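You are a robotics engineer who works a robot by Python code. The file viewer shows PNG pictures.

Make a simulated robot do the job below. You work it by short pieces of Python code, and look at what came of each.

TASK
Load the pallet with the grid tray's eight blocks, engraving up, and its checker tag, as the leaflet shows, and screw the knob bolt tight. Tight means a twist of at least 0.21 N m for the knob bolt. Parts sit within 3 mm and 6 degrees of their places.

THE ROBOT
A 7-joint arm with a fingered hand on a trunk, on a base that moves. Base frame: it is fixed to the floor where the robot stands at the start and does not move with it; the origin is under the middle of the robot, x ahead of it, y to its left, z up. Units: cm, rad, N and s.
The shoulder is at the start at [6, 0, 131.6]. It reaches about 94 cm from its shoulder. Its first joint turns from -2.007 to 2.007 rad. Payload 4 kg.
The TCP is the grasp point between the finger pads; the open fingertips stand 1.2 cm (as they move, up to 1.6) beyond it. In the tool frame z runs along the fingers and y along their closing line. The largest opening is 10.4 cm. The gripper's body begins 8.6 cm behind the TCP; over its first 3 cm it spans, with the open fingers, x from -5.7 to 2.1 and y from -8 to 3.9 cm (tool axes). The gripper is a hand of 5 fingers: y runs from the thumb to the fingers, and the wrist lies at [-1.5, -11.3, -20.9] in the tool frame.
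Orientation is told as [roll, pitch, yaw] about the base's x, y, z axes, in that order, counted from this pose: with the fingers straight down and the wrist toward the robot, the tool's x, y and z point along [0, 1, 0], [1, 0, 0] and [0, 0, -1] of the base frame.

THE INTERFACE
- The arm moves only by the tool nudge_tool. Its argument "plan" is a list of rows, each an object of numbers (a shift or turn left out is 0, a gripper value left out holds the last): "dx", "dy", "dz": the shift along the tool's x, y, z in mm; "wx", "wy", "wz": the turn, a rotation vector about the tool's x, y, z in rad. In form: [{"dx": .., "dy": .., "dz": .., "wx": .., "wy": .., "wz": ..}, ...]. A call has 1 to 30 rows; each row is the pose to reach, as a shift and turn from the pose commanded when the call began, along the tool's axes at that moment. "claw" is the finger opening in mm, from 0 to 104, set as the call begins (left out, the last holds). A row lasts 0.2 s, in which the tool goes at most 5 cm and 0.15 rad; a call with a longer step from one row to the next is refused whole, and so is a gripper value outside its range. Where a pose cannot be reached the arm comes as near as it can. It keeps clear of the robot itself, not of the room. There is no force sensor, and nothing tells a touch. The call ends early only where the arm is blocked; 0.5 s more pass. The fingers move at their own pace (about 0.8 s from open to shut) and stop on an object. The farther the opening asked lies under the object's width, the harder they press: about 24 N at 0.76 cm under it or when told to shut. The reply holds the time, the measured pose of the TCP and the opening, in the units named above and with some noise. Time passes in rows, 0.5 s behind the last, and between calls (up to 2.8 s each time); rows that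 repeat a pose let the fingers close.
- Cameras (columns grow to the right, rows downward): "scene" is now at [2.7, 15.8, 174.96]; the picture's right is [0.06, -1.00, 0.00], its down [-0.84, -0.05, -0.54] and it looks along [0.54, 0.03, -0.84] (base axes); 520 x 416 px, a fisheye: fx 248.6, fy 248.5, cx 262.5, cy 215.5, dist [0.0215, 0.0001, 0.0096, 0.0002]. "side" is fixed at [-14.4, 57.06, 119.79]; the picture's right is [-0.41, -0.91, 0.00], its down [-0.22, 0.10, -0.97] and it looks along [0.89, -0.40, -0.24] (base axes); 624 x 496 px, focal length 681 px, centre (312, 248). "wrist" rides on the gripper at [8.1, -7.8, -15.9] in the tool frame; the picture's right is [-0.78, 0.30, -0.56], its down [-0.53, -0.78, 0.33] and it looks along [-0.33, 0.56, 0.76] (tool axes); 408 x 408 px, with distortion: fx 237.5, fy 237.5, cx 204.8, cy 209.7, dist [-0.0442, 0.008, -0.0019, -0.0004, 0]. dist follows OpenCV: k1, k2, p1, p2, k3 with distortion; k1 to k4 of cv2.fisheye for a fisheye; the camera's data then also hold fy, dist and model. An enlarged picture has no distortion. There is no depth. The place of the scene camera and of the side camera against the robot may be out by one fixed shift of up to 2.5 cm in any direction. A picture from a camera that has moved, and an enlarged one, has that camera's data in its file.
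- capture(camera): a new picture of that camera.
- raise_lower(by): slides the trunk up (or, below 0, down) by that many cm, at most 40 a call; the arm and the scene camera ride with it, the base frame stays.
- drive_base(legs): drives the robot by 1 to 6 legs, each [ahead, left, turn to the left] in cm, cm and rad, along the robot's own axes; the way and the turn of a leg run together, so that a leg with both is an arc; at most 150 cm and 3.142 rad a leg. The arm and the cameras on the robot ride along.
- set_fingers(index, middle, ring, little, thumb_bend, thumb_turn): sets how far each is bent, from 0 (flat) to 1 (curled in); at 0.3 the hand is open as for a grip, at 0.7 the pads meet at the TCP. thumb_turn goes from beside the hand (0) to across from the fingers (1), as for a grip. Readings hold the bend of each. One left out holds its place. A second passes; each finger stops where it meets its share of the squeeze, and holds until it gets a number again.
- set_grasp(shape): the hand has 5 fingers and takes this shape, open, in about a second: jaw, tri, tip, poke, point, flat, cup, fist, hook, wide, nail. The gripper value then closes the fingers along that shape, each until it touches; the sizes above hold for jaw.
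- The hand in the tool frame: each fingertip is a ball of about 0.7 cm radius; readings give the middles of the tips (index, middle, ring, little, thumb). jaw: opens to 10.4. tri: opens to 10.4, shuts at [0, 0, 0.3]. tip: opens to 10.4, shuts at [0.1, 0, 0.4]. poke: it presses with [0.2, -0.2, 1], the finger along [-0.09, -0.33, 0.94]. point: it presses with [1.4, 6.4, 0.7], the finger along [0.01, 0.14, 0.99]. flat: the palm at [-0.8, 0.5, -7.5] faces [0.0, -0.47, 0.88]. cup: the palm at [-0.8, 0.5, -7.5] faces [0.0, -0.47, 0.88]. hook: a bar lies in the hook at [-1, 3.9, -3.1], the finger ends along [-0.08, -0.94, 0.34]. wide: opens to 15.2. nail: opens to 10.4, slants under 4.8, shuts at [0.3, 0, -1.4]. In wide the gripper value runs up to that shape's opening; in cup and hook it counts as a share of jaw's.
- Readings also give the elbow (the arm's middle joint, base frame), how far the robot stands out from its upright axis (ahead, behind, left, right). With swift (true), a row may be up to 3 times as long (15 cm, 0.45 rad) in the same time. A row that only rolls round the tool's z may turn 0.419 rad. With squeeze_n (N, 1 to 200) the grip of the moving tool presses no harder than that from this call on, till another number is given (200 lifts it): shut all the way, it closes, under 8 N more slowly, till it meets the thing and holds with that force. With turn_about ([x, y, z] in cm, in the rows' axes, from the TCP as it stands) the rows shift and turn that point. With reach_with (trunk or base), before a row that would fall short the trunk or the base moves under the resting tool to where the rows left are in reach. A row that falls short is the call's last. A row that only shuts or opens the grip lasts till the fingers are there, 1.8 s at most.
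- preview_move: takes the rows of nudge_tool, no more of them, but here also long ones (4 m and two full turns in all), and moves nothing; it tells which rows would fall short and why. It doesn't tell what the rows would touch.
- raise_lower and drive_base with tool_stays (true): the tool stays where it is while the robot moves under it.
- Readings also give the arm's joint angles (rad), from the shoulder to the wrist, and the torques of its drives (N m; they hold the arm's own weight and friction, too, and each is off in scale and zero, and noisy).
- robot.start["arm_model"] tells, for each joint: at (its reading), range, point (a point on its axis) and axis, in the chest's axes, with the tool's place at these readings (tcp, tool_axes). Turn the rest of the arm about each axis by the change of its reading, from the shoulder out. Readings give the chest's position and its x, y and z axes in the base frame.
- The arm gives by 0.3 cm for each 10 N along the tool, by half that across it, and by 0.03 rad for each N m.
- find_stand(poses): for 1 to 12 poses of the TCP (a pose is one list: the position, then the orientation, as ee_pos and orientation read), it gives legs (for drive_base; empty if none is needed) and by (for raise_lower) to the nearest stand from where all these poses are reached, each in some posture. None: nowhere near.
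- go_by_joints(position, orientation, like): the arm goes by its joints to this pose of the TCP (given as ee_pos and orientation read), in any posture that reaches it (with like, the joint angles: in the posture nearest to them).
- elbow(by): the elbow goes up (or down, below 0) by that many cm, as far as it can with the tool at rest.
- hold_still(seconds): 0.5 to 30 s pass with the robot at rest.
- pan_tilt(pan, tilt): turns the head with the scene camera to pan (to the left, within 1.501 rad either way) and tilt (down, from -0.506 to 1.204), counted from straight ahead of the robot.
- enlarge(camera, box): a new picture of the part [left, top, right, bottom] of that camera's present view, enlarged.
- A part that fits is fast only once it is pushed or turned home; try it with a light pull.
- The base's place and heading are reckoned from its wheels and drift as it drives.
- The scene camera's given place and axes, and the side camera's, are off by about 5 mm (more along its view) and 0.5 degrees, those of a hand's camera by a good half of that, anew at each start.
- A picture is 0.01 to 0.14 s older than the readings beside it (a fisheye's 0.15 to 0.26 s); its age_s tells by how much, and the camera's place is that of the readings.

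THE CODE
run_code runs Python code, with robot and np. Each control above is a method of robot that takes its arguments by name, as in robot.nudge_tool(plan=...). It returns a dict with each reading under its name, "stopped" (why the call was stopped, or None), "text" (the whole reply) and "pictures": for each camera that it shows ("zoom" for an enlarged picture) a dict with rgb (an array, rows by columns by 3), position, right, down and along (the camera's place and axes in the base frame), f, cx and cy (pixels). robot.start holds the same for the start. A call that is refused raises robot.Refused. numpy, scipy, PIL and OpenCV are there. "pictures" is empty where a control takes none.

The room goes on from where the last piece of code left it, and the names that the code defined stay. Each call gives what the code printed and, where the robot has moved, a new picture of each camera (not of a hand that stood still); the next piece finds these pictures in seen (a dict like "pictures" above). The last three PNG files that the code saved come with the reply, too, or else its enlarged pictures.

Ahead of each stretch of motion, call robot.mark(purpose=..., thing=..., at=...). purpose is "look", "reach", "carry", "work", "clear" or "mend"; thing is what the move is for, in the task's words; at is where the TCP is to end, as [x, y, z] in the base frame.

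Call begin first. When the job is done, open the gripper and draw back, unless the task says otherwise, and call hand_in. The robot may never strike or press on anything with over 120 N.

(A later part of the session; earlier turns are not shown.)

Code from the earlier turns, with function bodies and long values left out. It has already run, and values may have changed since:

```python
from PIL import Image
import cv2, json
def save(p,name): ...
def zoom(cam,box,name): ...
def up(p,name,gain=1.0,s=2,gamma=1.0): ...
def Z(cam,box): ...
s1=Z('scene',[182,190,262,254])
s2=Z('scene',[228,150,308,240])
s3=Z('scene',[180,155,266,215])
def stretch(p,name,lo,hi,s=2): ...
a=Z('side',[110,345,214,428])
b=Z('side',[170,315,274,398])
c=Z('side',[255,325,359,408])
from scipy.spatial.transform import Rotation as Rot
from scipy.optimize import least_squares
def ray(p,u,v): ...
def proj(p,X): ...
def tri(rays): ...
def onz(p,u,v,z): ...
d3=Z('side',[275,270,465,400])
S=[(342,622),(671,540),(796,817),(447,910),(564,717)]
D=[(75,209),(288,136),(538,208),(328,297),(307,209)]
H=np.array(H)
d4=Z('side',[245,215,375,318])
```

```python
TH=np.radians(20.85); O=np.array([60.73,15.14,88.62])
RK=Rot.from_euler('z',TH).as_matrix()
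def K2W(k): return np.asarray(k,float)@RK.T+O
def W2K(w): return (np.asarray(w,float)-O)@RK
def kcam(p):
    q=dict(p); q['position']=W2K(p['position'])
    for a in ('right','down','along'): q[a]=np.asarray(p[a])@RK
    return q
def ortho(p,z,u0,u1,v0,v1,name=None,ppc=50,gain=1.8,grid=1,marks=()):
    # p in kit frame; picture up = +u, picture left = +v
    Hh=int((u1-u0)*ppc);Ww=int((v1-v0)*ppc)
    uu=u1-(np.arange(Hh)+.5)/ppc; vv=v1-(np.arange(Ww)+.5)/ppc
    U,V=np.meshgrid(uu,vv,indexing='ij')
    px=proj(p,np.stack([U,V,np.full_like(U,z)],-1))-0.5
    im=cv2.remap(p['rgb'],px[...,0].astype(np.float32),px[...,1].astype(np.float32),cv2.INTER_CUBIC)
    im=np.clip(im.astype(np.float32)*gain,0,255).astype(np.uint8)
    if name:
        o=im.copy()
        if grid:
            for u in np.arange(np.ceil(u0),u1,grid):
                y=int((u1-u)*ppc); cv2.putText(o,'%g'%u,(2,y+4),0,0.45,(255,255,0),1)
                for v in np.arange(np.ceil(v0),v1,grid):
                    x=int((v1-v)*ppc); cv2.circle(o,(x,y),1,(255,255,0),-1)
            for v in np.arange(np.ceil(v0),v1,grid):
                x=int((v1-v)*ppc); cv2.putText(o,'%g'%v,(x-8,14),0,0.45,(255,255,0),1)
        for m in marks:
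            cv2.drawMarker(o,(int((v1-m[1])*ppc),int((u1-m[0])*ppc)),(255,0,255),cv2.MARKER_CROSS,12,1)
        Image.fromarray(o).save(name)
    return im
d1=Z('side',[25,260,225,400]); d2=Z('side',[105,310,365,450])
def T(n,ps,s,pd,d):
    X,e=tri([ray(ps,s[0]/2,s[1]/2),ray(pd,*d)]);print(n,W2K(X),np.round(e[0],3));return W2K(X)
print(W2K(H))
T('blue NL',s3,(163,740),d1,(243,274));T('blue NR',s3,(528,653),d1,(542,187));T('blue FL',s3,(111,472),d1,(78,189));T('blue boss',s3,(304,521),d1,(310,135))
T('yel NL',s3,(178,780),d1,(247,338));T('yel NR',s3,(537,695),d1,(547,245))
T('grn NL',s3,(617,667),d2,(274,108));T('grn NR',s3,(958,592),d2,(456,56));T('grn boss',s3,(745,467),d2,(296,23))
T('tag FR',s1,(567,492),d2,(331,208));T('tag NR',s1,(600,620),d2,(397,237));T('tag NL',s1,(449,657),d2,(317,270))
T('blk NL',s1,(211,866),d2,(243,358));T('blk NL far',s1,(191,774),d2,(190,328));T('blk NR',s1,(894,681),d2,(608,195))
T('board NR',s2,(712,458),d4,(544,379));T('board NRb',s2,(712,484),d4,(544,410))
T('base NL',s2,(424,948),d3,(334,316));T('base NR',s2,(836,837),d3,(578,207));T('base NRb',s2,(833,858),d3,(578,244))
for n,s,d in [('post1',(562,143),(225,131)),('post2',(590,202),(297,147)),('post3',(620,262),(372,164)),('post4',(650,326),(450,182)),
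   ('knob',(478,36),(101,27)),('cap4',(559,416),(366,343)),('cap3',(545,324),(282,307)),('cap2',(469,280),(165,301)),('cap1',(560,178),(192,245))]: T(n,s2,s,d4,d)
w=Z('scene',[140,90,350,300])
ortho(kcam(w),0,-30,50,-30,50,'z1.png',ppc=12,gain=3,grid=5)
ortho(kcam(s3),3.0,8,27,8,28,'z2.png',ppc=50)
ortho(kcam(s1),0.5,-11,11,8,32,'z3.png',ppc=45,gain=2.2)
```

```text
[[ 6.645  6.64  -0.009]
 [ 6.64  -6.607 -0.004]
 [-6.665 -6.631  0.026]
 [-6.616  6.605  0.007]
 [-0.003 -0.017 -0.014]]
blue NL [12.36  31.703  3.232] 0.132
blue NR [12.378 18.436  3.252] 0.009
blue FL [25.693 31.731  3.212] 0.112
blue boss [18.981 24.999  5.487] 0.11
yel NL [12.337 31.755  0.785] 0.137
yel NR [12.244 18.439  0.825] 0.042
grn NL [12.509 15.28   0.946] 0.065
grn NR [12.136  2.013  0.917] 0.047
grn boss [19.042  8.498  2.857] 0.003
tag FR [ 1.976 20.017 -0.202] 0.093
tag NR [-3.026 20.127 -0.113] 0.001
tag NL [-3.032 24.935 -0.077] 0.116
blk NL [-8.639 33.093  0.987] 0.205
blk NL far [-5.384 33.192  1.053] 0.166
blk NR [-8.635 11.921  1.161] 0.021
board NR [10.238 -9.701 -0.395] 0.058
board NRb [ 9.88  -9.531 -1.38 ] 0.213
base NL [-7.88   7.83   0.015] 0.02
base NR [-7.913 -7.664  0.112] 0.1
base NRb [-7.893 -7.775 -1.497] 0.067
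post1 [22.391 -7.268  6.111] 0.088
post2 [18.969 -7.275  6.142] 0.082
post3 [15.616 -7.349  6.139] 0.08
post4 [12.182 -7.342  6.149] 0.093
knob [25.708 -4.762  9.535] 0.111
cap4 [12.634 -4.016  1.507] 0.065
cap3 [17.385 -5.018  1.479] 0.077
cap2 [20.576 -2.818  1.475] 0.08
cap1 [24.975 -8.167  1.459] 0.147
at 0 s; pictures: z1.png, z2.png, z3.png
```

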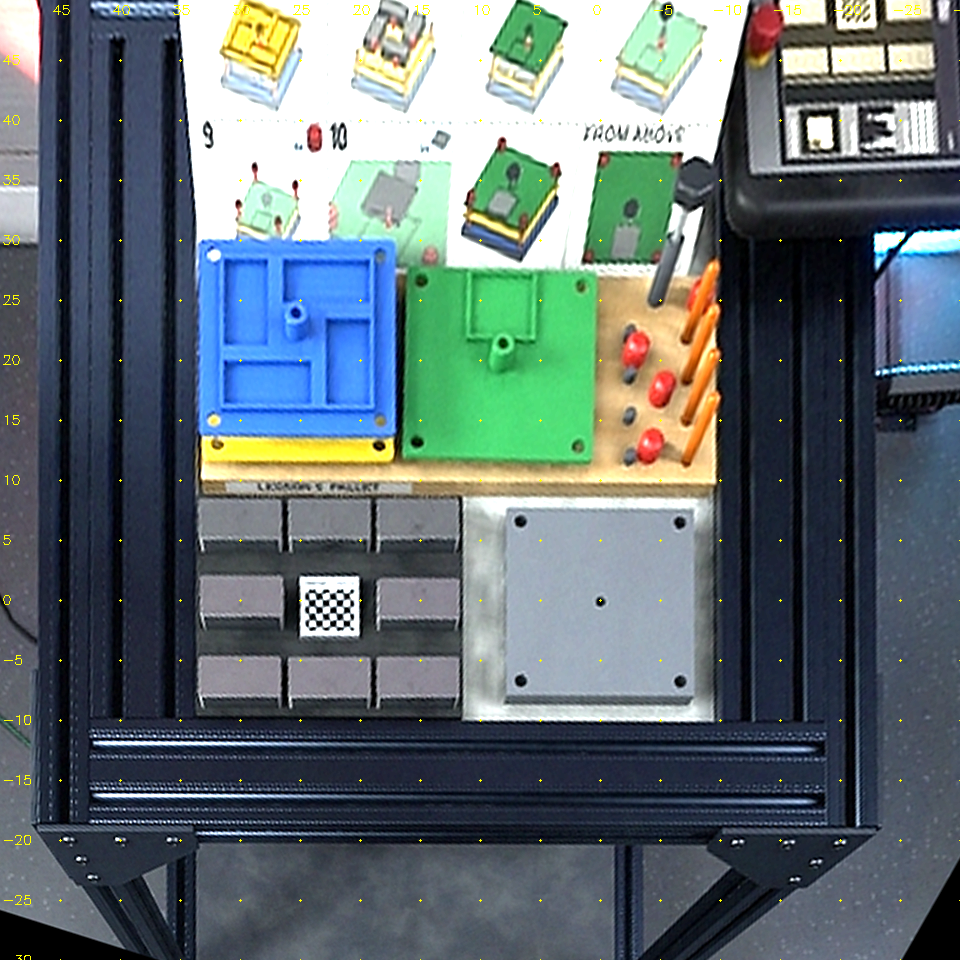

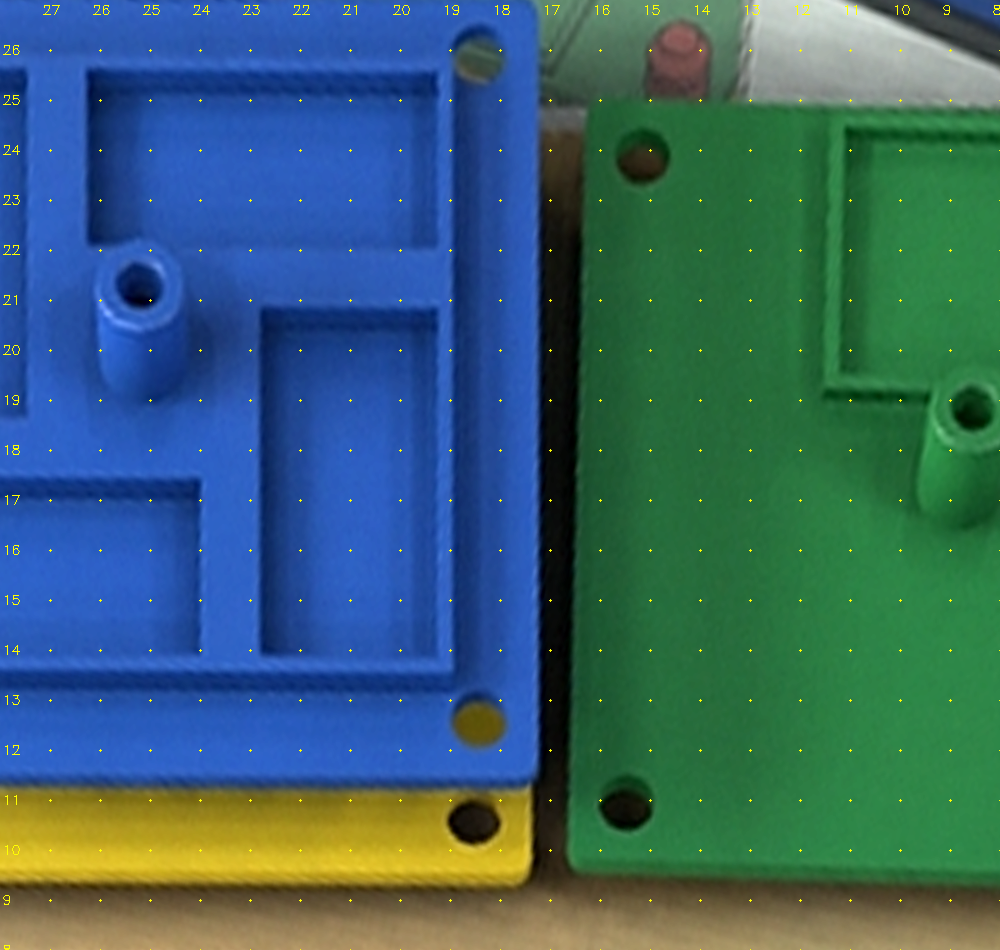

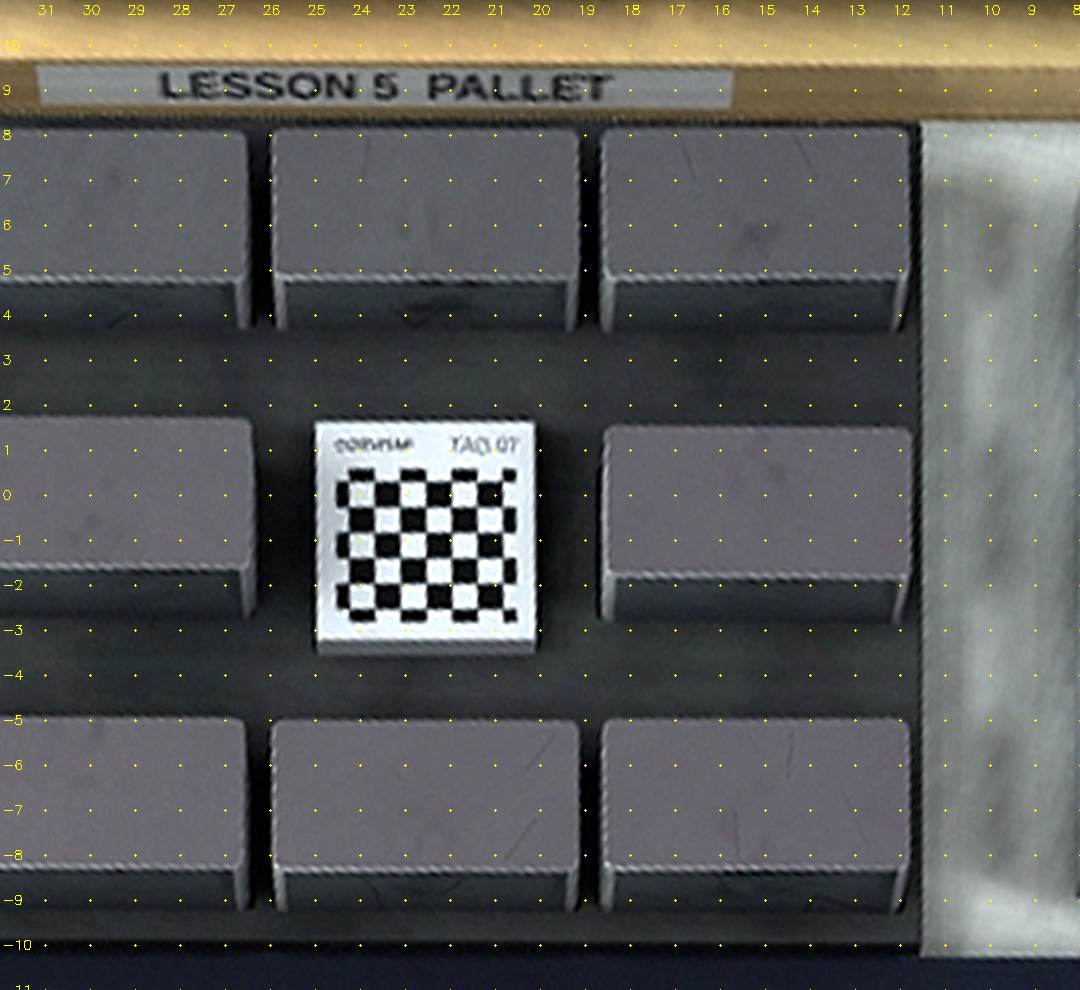

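```python
w1=Z('wrist',[0,0,110,110]); up(w1,'z1.png',1.5,2)
w2=Z('wrist',[0,70,100,170]); up(w2,'z2.png',1.5,2)
w3=Z('wrist',[150,160,350,360]); up(w3,'z3.png',1.8,2)
for p in (w1,w2,w3): print({a:b for a,b in p.items() if a!='rgb'},p['rgb'].shape)
for n,X in [('c',H[4]),('FR',H[1]),('NR',H[2])]: print(n,2*proj(w1,X),2*proj(w2,X))
```

```text
{'position': array([ 35.72,  -9.66, 133.42]), 'right': array([ 0.296, -0.776,  0.556]), 'down': array([-0.777, -0.534, -0.332]), 'along': array([ 0.555, -0.334, -0.762]), 'f': 815.4, 'cx': 737.2, 'cy': 753.4, 'age_s': 0.02} (408, 408, 3)
{'position': array([ 35.72,  -9.66, 133.42]), 'right': array([ 0.296, -0.776,  0.556]), 'down': array([-0.777, -0.534, -0.332]), 'along': array([ 0.555, -0.334, -0.762]), 'f': 905.6, 'cx': 811.0, 'cy': 555.9, 'age_s': 0.02} (408, 408, 3)
{'position': array([ 35.72,  -9.66, 133.42]), 'right': array([ 0.296, -0.776,  0.556]), 'down': array([-0.777, -0.534, -0.332]), 'along': array([ 0.555, -0.334, -0.762]), 'f': 469.4, 'cx': 110.4, 'cy': 99.5, 'age_s': 0.02} (408, 408, 3)
c [-35.177 776.321] [-54.567 300.515]
FR [358.547 707.396] [382.711 223.966]
NR [ 212.776 1093.921] [220.814 653.248]
at 0 s; pictures: z1.png, z2.png, z3.png
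```

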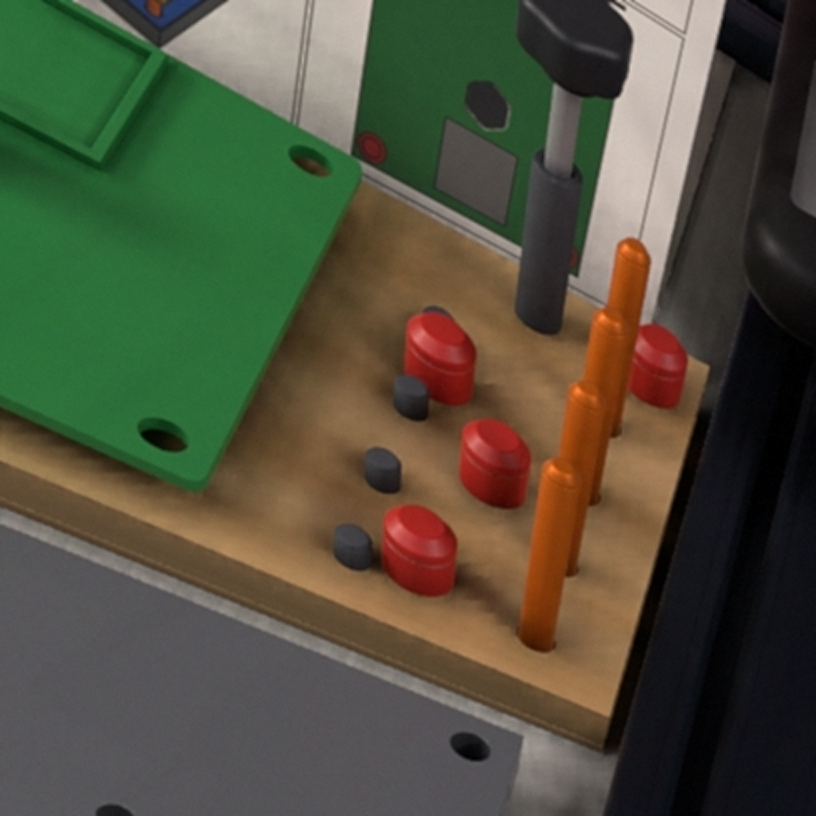

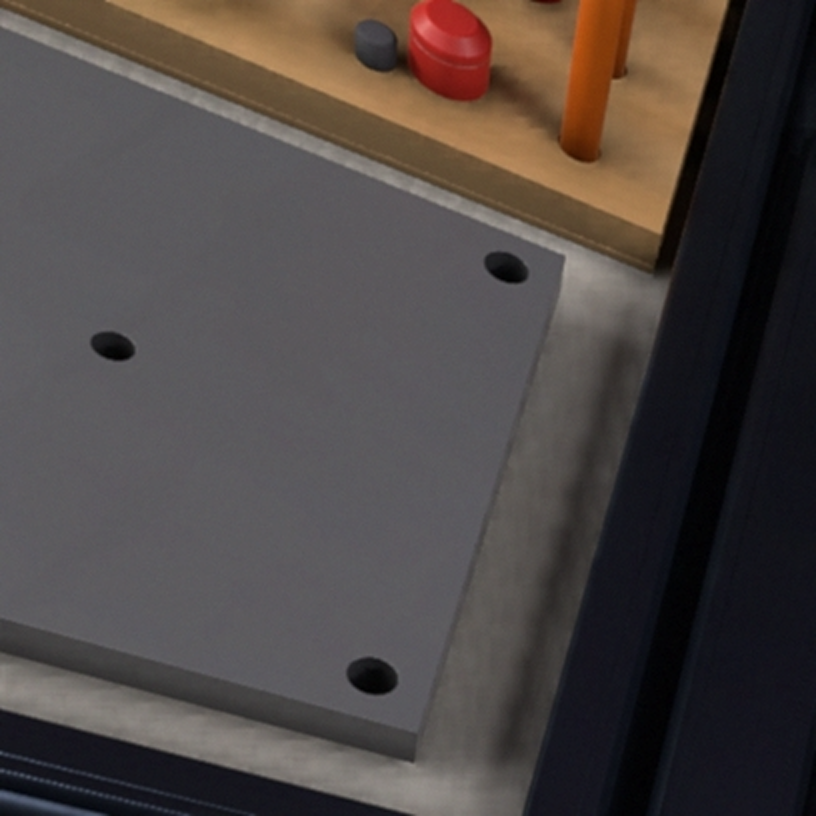

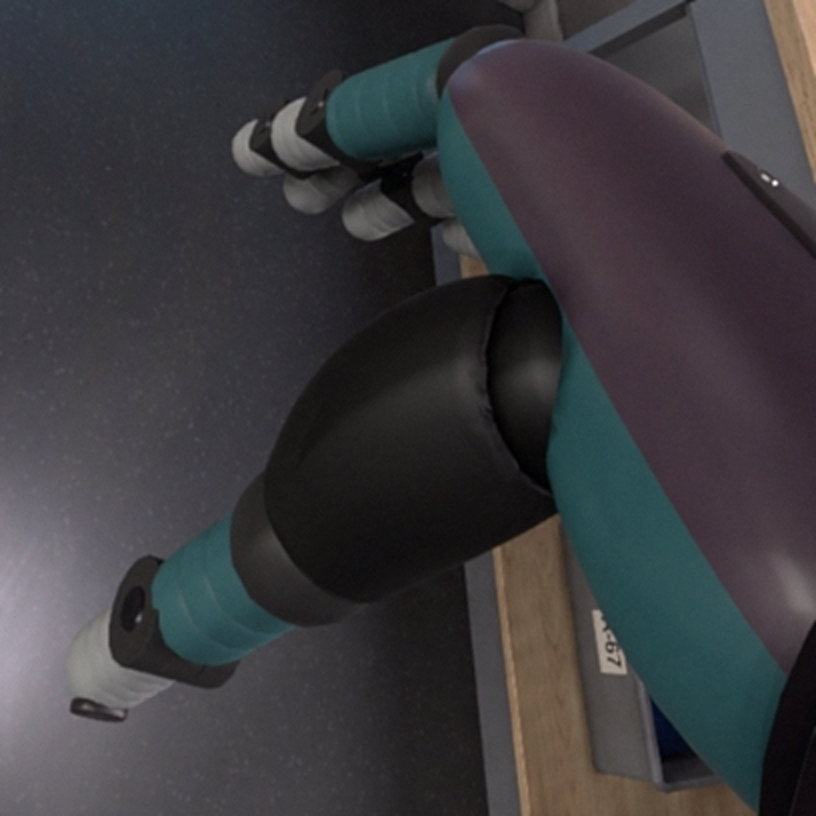

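```python
obs=[(w2,(112,346),H[4]),(w2,(506,267),H[1]),(w2,(372,675),H[2]),(w1,(163,434),K2W([12.136,2.013,0.917])),(w1,(632,248),K2W([22.391,-7.268,6.111])),(w1,(562,467),K2W([12.182,-7.342,6.149])),(w1,(419,520),K2W([12.634,-4.016,1.507]))]
def f(x): return np.concatenate([proj(p,X+x)-np.array(uv)/2 for p,uv,X in obs])
r=least_squares(f,np.zeros(3)); print(r.x,r.fun); SH=r.x
AM=robot.start['arm_model']
Q0=np.array(AM['at']);PT=np.array(AM['point']);AX=np.array(AM['axis']);AX/=np.linalg.norm(AX,axis=1)[:,None];RNG=np.array(AM['range'])
R0=np.array([[0,1,0],[1,0,0],[0,0,-1.]])  # columns tool axes
def fk(q):
    R=np.eye(3);t=np.zeros(3);pts=[]
    for i in range(7):
        pts.append(R@PT[i]+t)
        Ri=Rot.from_rotvec(AX[i]*(q[i]-Q0[i])).as_matrix()
        t=R@(PT[i]-Ri@PT[i])+t;R=R@Ri
    return R@np.array(AM['tcp'])+t,R@np.array(AM['tool_axes']).T,np.array(pts)
def ik(p,R,q0):
    def g(q):
        a,b,_=fk(q)
        return np.r_[a-p,30*Rot.from_matrix(b@R.T).as_rotvec(),0.02*(q-q0)]
    r=least_squares(g,np.clip(q0,RNG[:,0]+1e-3,RNG[:,1]-1e-3),bounds=(RNG[:,0],RNG[:,1]))
    return r.x,np.linalg.norm(r.fun[:6])
def Ry(deg): return Rot.from_euler('z',deg,degrees=True).as_matrix()@R0
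for (u0,v0,zc) in [(-50,-2,124),(-50,3,124)]:
  print(u0,v0,zc)
  for n,k,yaw in [('post1',(22.4,-7.3,5.5),45),('post1',(22.4,-7.3,12),45),('knob',(25.7,-4.8,18),0),('blue',(19,25,5),0),('grn',(19,8.5,2),-90),('c',(0,0,9),90),('c',(0,0,9),-90),('c',(0,0,9),0),('c',(0,0,9),135),('blk',(6.3,30,1),0),('blk',(-7,15,1),0),('nr',(-6.6,-6.6,6),45)]:
    p=np.array(k)-[u0,v0,zc-88.6]
    q,e=ik(p,Ry(yaw),Q0); print(n,yaw,q,round(e,2),fk(q)[2][3])
```

```text
[ 2.022 -1.9   -1.174] [-0.494 -0.916 -1.116 -0.304 -2.587 -0.254  1.039  1.374  1.557 -0.445  1.07  -0.493  1.374  1.294]
-50 -2 124
post1 45 [ 0.11   1.249 -0.271  0.969 -2.009 -0.861  1.453] 0.0 [38.861 -3.672 11.108]
post1 45 [ 0.092  1.129 -0.304  1.006 -2.058 -0.926  1.53 ] 0.0 [37.367 -2.922 14.993]
knob 0 [-0.27   1.037 -0.666  1.15  -2.086 -0.586  2.451] 0.0 [34.896  8.023 17.838]
blue 0 [-0.344  1.165  0.206  1.162 -1.166  0.444  1.36 ] 0.0 [36.125 10.817 13.87 ]
grn -90 [-0.29   1.451  0.164  0.627 -0.784  1.394  2.176] 0.0 [39.163  9.912  4.215]
c 90 [ 0.131  0.855 -0.095  1.673 -2.258 -0.99   0.728] 0.0 [32.039 -3.458 22.999]
c -90 [-0.367  0.824 -0.082  1.744 -0.712  0.931  2.413] 0.0 [29.821  9.199 23.811]
c 0 [-0.601  0.802 -0.667  2.152 -0.719 -0.476  1.024] 0.0 [26.591 14.198 24.375]
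c 135 [ 0.014  0.982 -0.122  1.391 -2.642 -1.348  0.418] 0.0 [34.963 -0.436 19.464]
blk 0 [-0.697  1.092 -0.048  1.492 -1.475  0.35   2.06 ] 0.0 [29.675 19.913 16.163]
blk 0 [-1.269  1.176 -0.758  2.16  -0.312 -0.464  1.359] 0.0 [15.454 30.824 13.487]
nr 45 [ 0.271  0.774 -0.167  2.109 -1.522 -0.701  0.459] 0.0 [29.429 -6.568 25.056]
-50 3 124
post1 45 [ 0.189  1.291 -0.295  0.883 -2.022 -0.939  1.442] 0.0 [38.898 -6.322  9.72 ]
post1 45 [ 0.173  1.171 -0.322  0.922 -2.064 -1.002  1.51 ] 0.0 [37.621 -5.572 13.648]
knob 0 [-0.16   1.04  -0.627  1.119 -2.075 -0.612  2.366] 0.0 [35.655  4.789 17.751]
blue 0 [-0.275  1.117  0.171  1.262 -1.217  0.355  1.386] 0.0 [36.126  8.543 15.378]
grn -90 [-0.223  1.392  0.119  0.751 -0.774  1.298  2.158] 0.0 [39.45   7.591  6.273]
c 90 [ 0.21   0.878 -0.129  1.625 -2.299 -1.063  0.683] 0.0 [32.201 -5.63  22.378]
c -90 [-0.29   0.807 -0.122  1.79  -0.757  0.852  2.366] 0.0 [30.073  7.209 24.24 ]
c 0 [-0.392  0.776 -0.601  2.142 -0.797 -0.514  0.934] 0.0 [28.505  9.34  25.014]
c 135 [ 0.09   0.999 -0.151  1.361 -2.673 -1.391  0.348] 0.0 [35.16  -2.653 18.989]
blk 0 [-0.986  1.155 -0.557  1.607 -1.085 -0.036  1.951] 0.0 [23.535 26.672 14.165]
blk 0 [-1.083  1.136 -0.698  2.226 -0.247 -0.587  1.13 ] 0.0 [20.726 28.021 14.77 ]
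nr 45 [ 0.408  0.795 -0.16   2.034 -1.689 -0.737  0.515] 0.0 [28.792 -9.947 24.529]
at 0 s; pictures: none, as the robot has not moved
```

```python
g=Z('scene',[150,215,400,420]); up(g,'z1.png',3.0,2)
ortho(kcam(g),-88.6+1.2+8,-90,10,-50,60,'z2.png',ppc=9,gain=3,grid=10)
g2=Z('scene',[250,100,330,180]); g3=Z('side',[225,190,365,300])
a=cv2.resize(g2['rgb'],(624,624)); b=np.zeros((624,624,3),np.uint8); b[:496]=g3['rgb']
Image.fromarray(np.clip(np.hstack([a,b])*2.0,0,255).astype(np.uint8)).save('z3.png')
```

```text
Traceback (most recent call last):
  File "code11", line 2, in <module>
    g=Z('scene',[150,215,400,420]); up(g,'z1.png',3.0,2)
  File "code5", line 8, in Z
    return robot.enlarge(camera=cam,box=box)['pictures']['zoom']
           ~~~~~~~~~~~~~^^^^^^^^^^^^^^^^^^^^
Refused: 420 is not a number from 0 to 416
at 0 s; pictures: none, as the robot has not moved
```

```python
g=Z('scene',[160,215,360,415]); up(g,'z1.png',3.0,2)
ortho(kcam(g),-88.6+1.2+8,-90,10,-50,60,'z2.png',ppc=9,gain=3,grid=10)
g2=Z('scene',[250,100,330,180]); g3=Z('side',[225,190,365,300])
a=cv2.resize(g2['rgb'],(624,624)); b=np.zeros((624,624,3),np.uint8); b[:496]=g3['rgb']
Image.fromarray(np.clip(np.hstack([a,b])*2.0,0,255).astype(np.uint8)).save('z3.png')
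```

```text
at 0 s; pictures: z1.png, z2.png, z3.png
```

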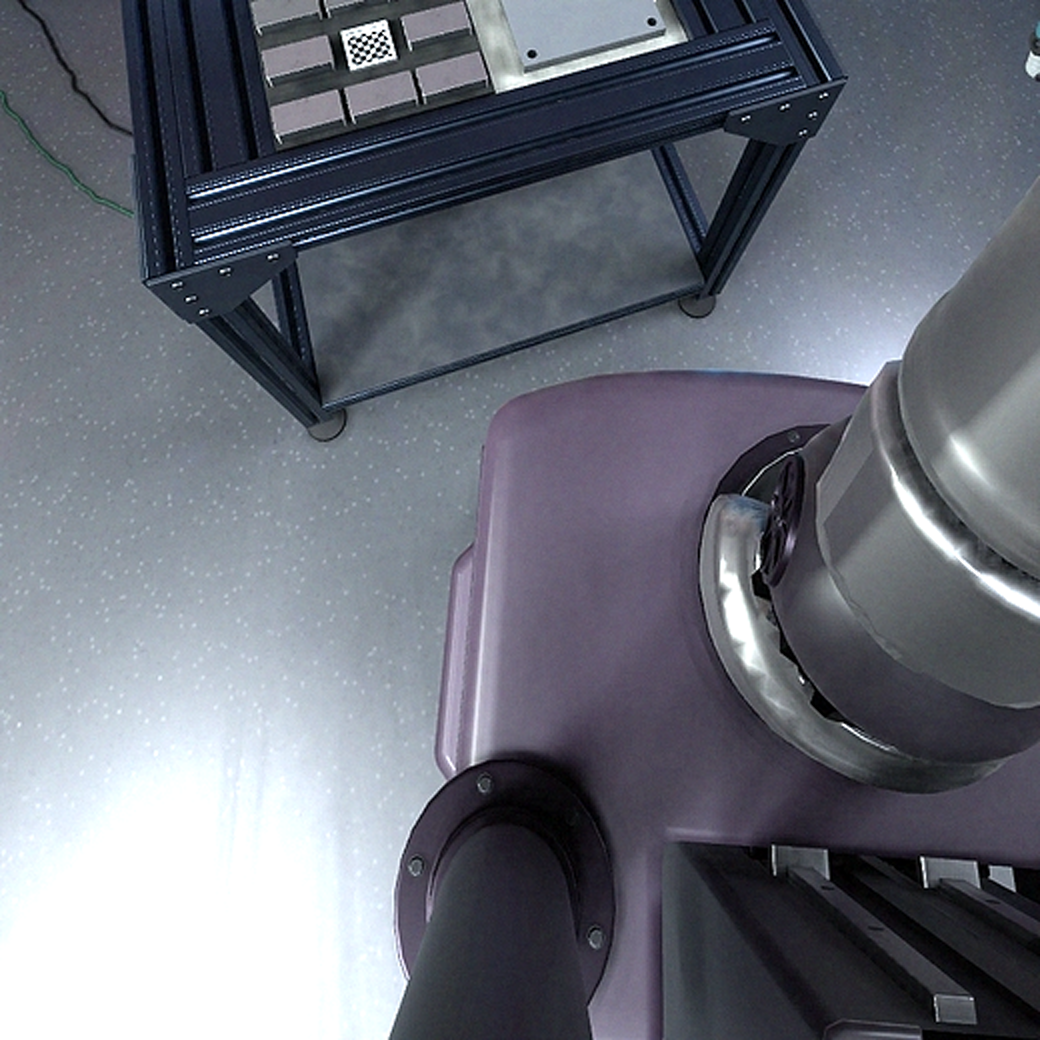

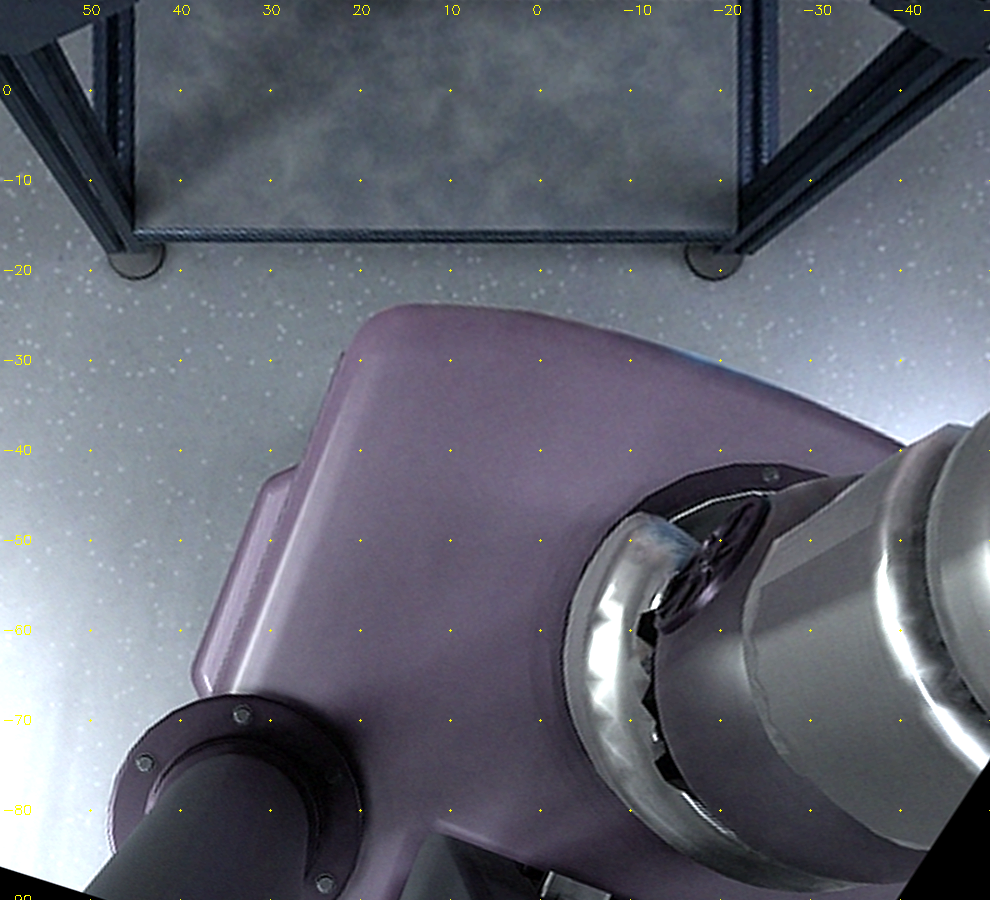

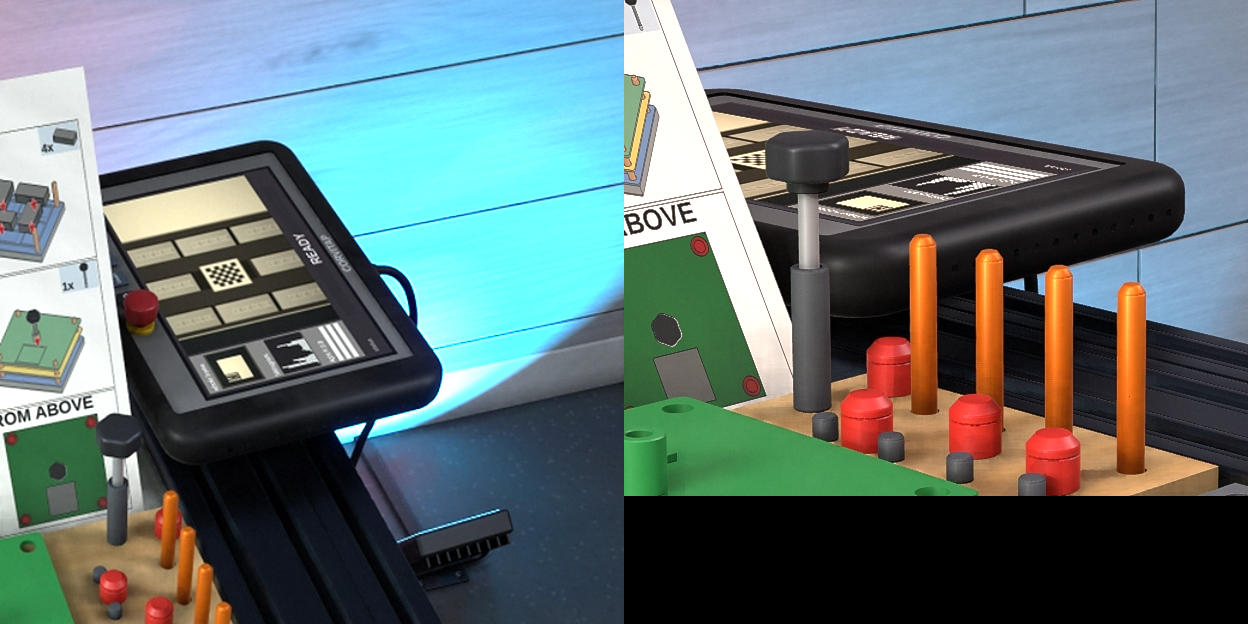

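```python
O_cam=O.copy()
OW=O+np.array([1.7,-2.1,-0.8])
def k2w(k): return np.asarray(k,float)@RK.T+OW
tgt=k2w([-50.5,-2,0])[:2]; print(tgt)
th=TH; d=tgt-np.array([0,0.])
a=(Rot.from_euler('z',-th/2).as_matrix()[:2,:2]@d)*(th/2)/np.sin(th/2); print(a)
robot.mark(purpose='reach',thing='first post',at=[float(x) for x in k2w([12.2,-7.3,5.3])])
r=robot.drive_base(legs=[[float(a[0]),float(a[1]),float(th)]]); print(r['text'])
r=robot.raise_lower(by=-8); print(r['text'])
for i in range(3):
    c=robot.capture(camera='side'); print(c.keys(), c.get('ee_pos'),c.get('orientation'))
```

```text
[15.949 -6.803]
[14.535 -9.63 ]
time: 1.9
ee_pos: [63.07, -8.37, 117.45]
orientation: [0.001, 0.003, 0.356]
width: 10.35
shape: jaw
bend: [0.3, 0.3, 0.3, 0.3, 0.3, 0.97]
fingertips: [[0.69, 5.84, 0.25], [-0.99, 5.92, 0.41], [-2.87, 5.89, 0.0], [-4.29, 5.67, -1.93], [0.0, -5.86, 0.25]]
joint angles: [0.274, 0.309, -0.405, 2.152, -1.833, -0.499, 1.381]
joint torques: [-0.03, -11.1, -1.34, -4.69, 0.33, -0.18, 0.07]
elbow: [32.09, -3.9, 164.91]
trunk travel left (down, up): [-89.6, 9.4]
robot x, y, heading: [15.92, -6.81, 0.352]
stands out: [51.3, 27.6, 27.6, 27.6]
chest position: [16.14, -6.82, 131.63]
chest axes: [[0.9371, 0.3491, -0.0013], [-0.3491, 0.9371, 0.0], [0.0012, 0.0004, 1.0]]
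head pan, tilt: [0.058, 0.995]
time: 3.4
ee_pos: [63.14, -8.27, 109.51]
orientation: [0.001, 0.001, 0.356]
width: 10.35
shape: jaw
bend: [0.3, 0.3, 0.3, 0.3, 0.3, 0.97]
fingertips: [[0.69, 5.84, 0.25], [-0.99, 5.92, 0.41], [-2.87, 5.89, 0.0], [-4.29, 5.67, -1.93], [0.0, -5.86, 0.25]]
joint angles: [0.276, 0.309, -0.401, 2.152, -1.833, -0.497, 1.381]
joint torques: [-0.01, -9.79, -1.25, -5.05, 0.44, -0.1, 0.04]
elbow: [32.11, -3.93, 156.96]
trunk travel left (down, up): [-81.6, 17.4]
robot x, y, heading: [15.94, -6.82, 0.352]
stands out: [51.2, 27.6, 27.6, 27.6]
chest position: [16.07, -6.87, 123.63]
chest axes: [[0.937, 0.3493, -0.0008], [-0.3493, 0.937, -0.0002], [0.0007, 0.0005, 1.0]]
head pan, tilt: [0.058, 0.995]
dict_keys(['stopped', 'text', 'taken', 'pictures']) None None
dict_keys(['stopped', 'text', 'taken', 'pictures']) None None
dict_keys(['stopped', 'text', 'taken', 'pictures']) None None
at 3 s; pictures: scene, wrist, side
```

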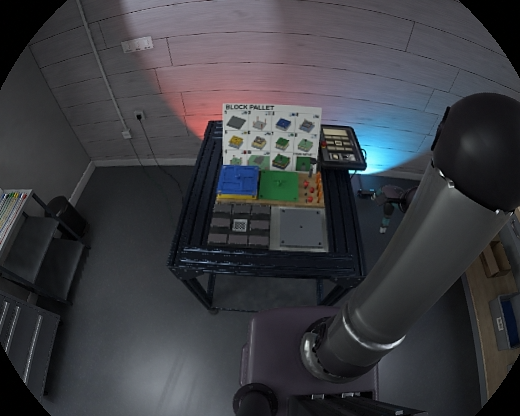

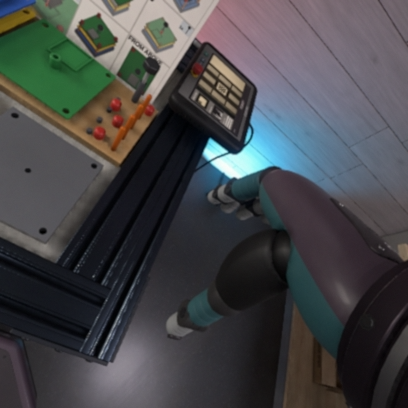

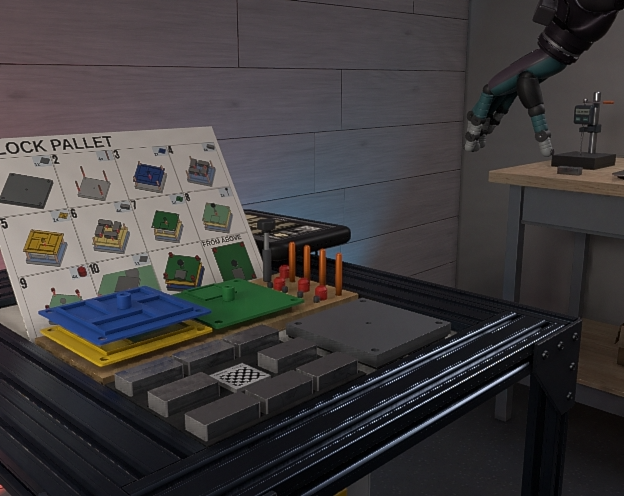

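```python
LAST=r
B_h=Z('side',[450,20,625-1,180]); up(B_h,'z1.png',2.2,2)
B_w1=Z('wrist',[0,100,140,240]); B_w2=Z('wrist',[40,40,170,170])
Image.fromarray(np.hstack([cv2.resize(np.clip(p['rgb']*1.5,0,255).astype(np.uint8),None,fx=2,fy=2,interpolation=cv2.INTER_CUBIC) for p in (B_w1,B_w2)])).save('z2.png')
B_s=Z('scene',[255,165,342,252]); up(B_s,'z3.png',1.8,2)
B_s2=Z('scene',[198,162,285,249])
for p in (B_w1,B_w2,B_s): print({a:b for a,b in p.items() if a!='rgb'})
print(c['text'],c['taken'])
```

```text
{'position': array([ 52.76,  -3.4 , 125.57]), 'right': array([ 0.548, -0.624,  0.556]), 'down': array([-0.541, -0.772, -0.333]), 'along': array([ 0.637, -0.119, -0.761]), 'f': 659.1, 'cx': 588.3, 'cy': 317.0, 'age_s': 0.028}
{'position': array([ 52.76,  -3.4 , 125.57]), 'right': array([ 0.548, -0.624,  0.556]), 'down': array([-0.541, -0.772, -0.333]), 'along': array([ 0.637, -0.119, -0.761]), 'f': 713.6, 'cx': 512.5, 'cy': 527.0, 'age_s': 0.028}
{'position': array([ 12.99,   8.89, 167.02]), 'right': array([ 0.403, -0.915,  0.   ]), 'down': array([-0.768, -0.339, -0.544]), 'along': array([ 0.498,  0.219, -0.839]), 'f': 1422.0, 'cx': 43.3, 'cy': 302.6, 'age_s': 0.209}
taken
at 3 s; pictures: z1.png, z2.png, z3.png
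```

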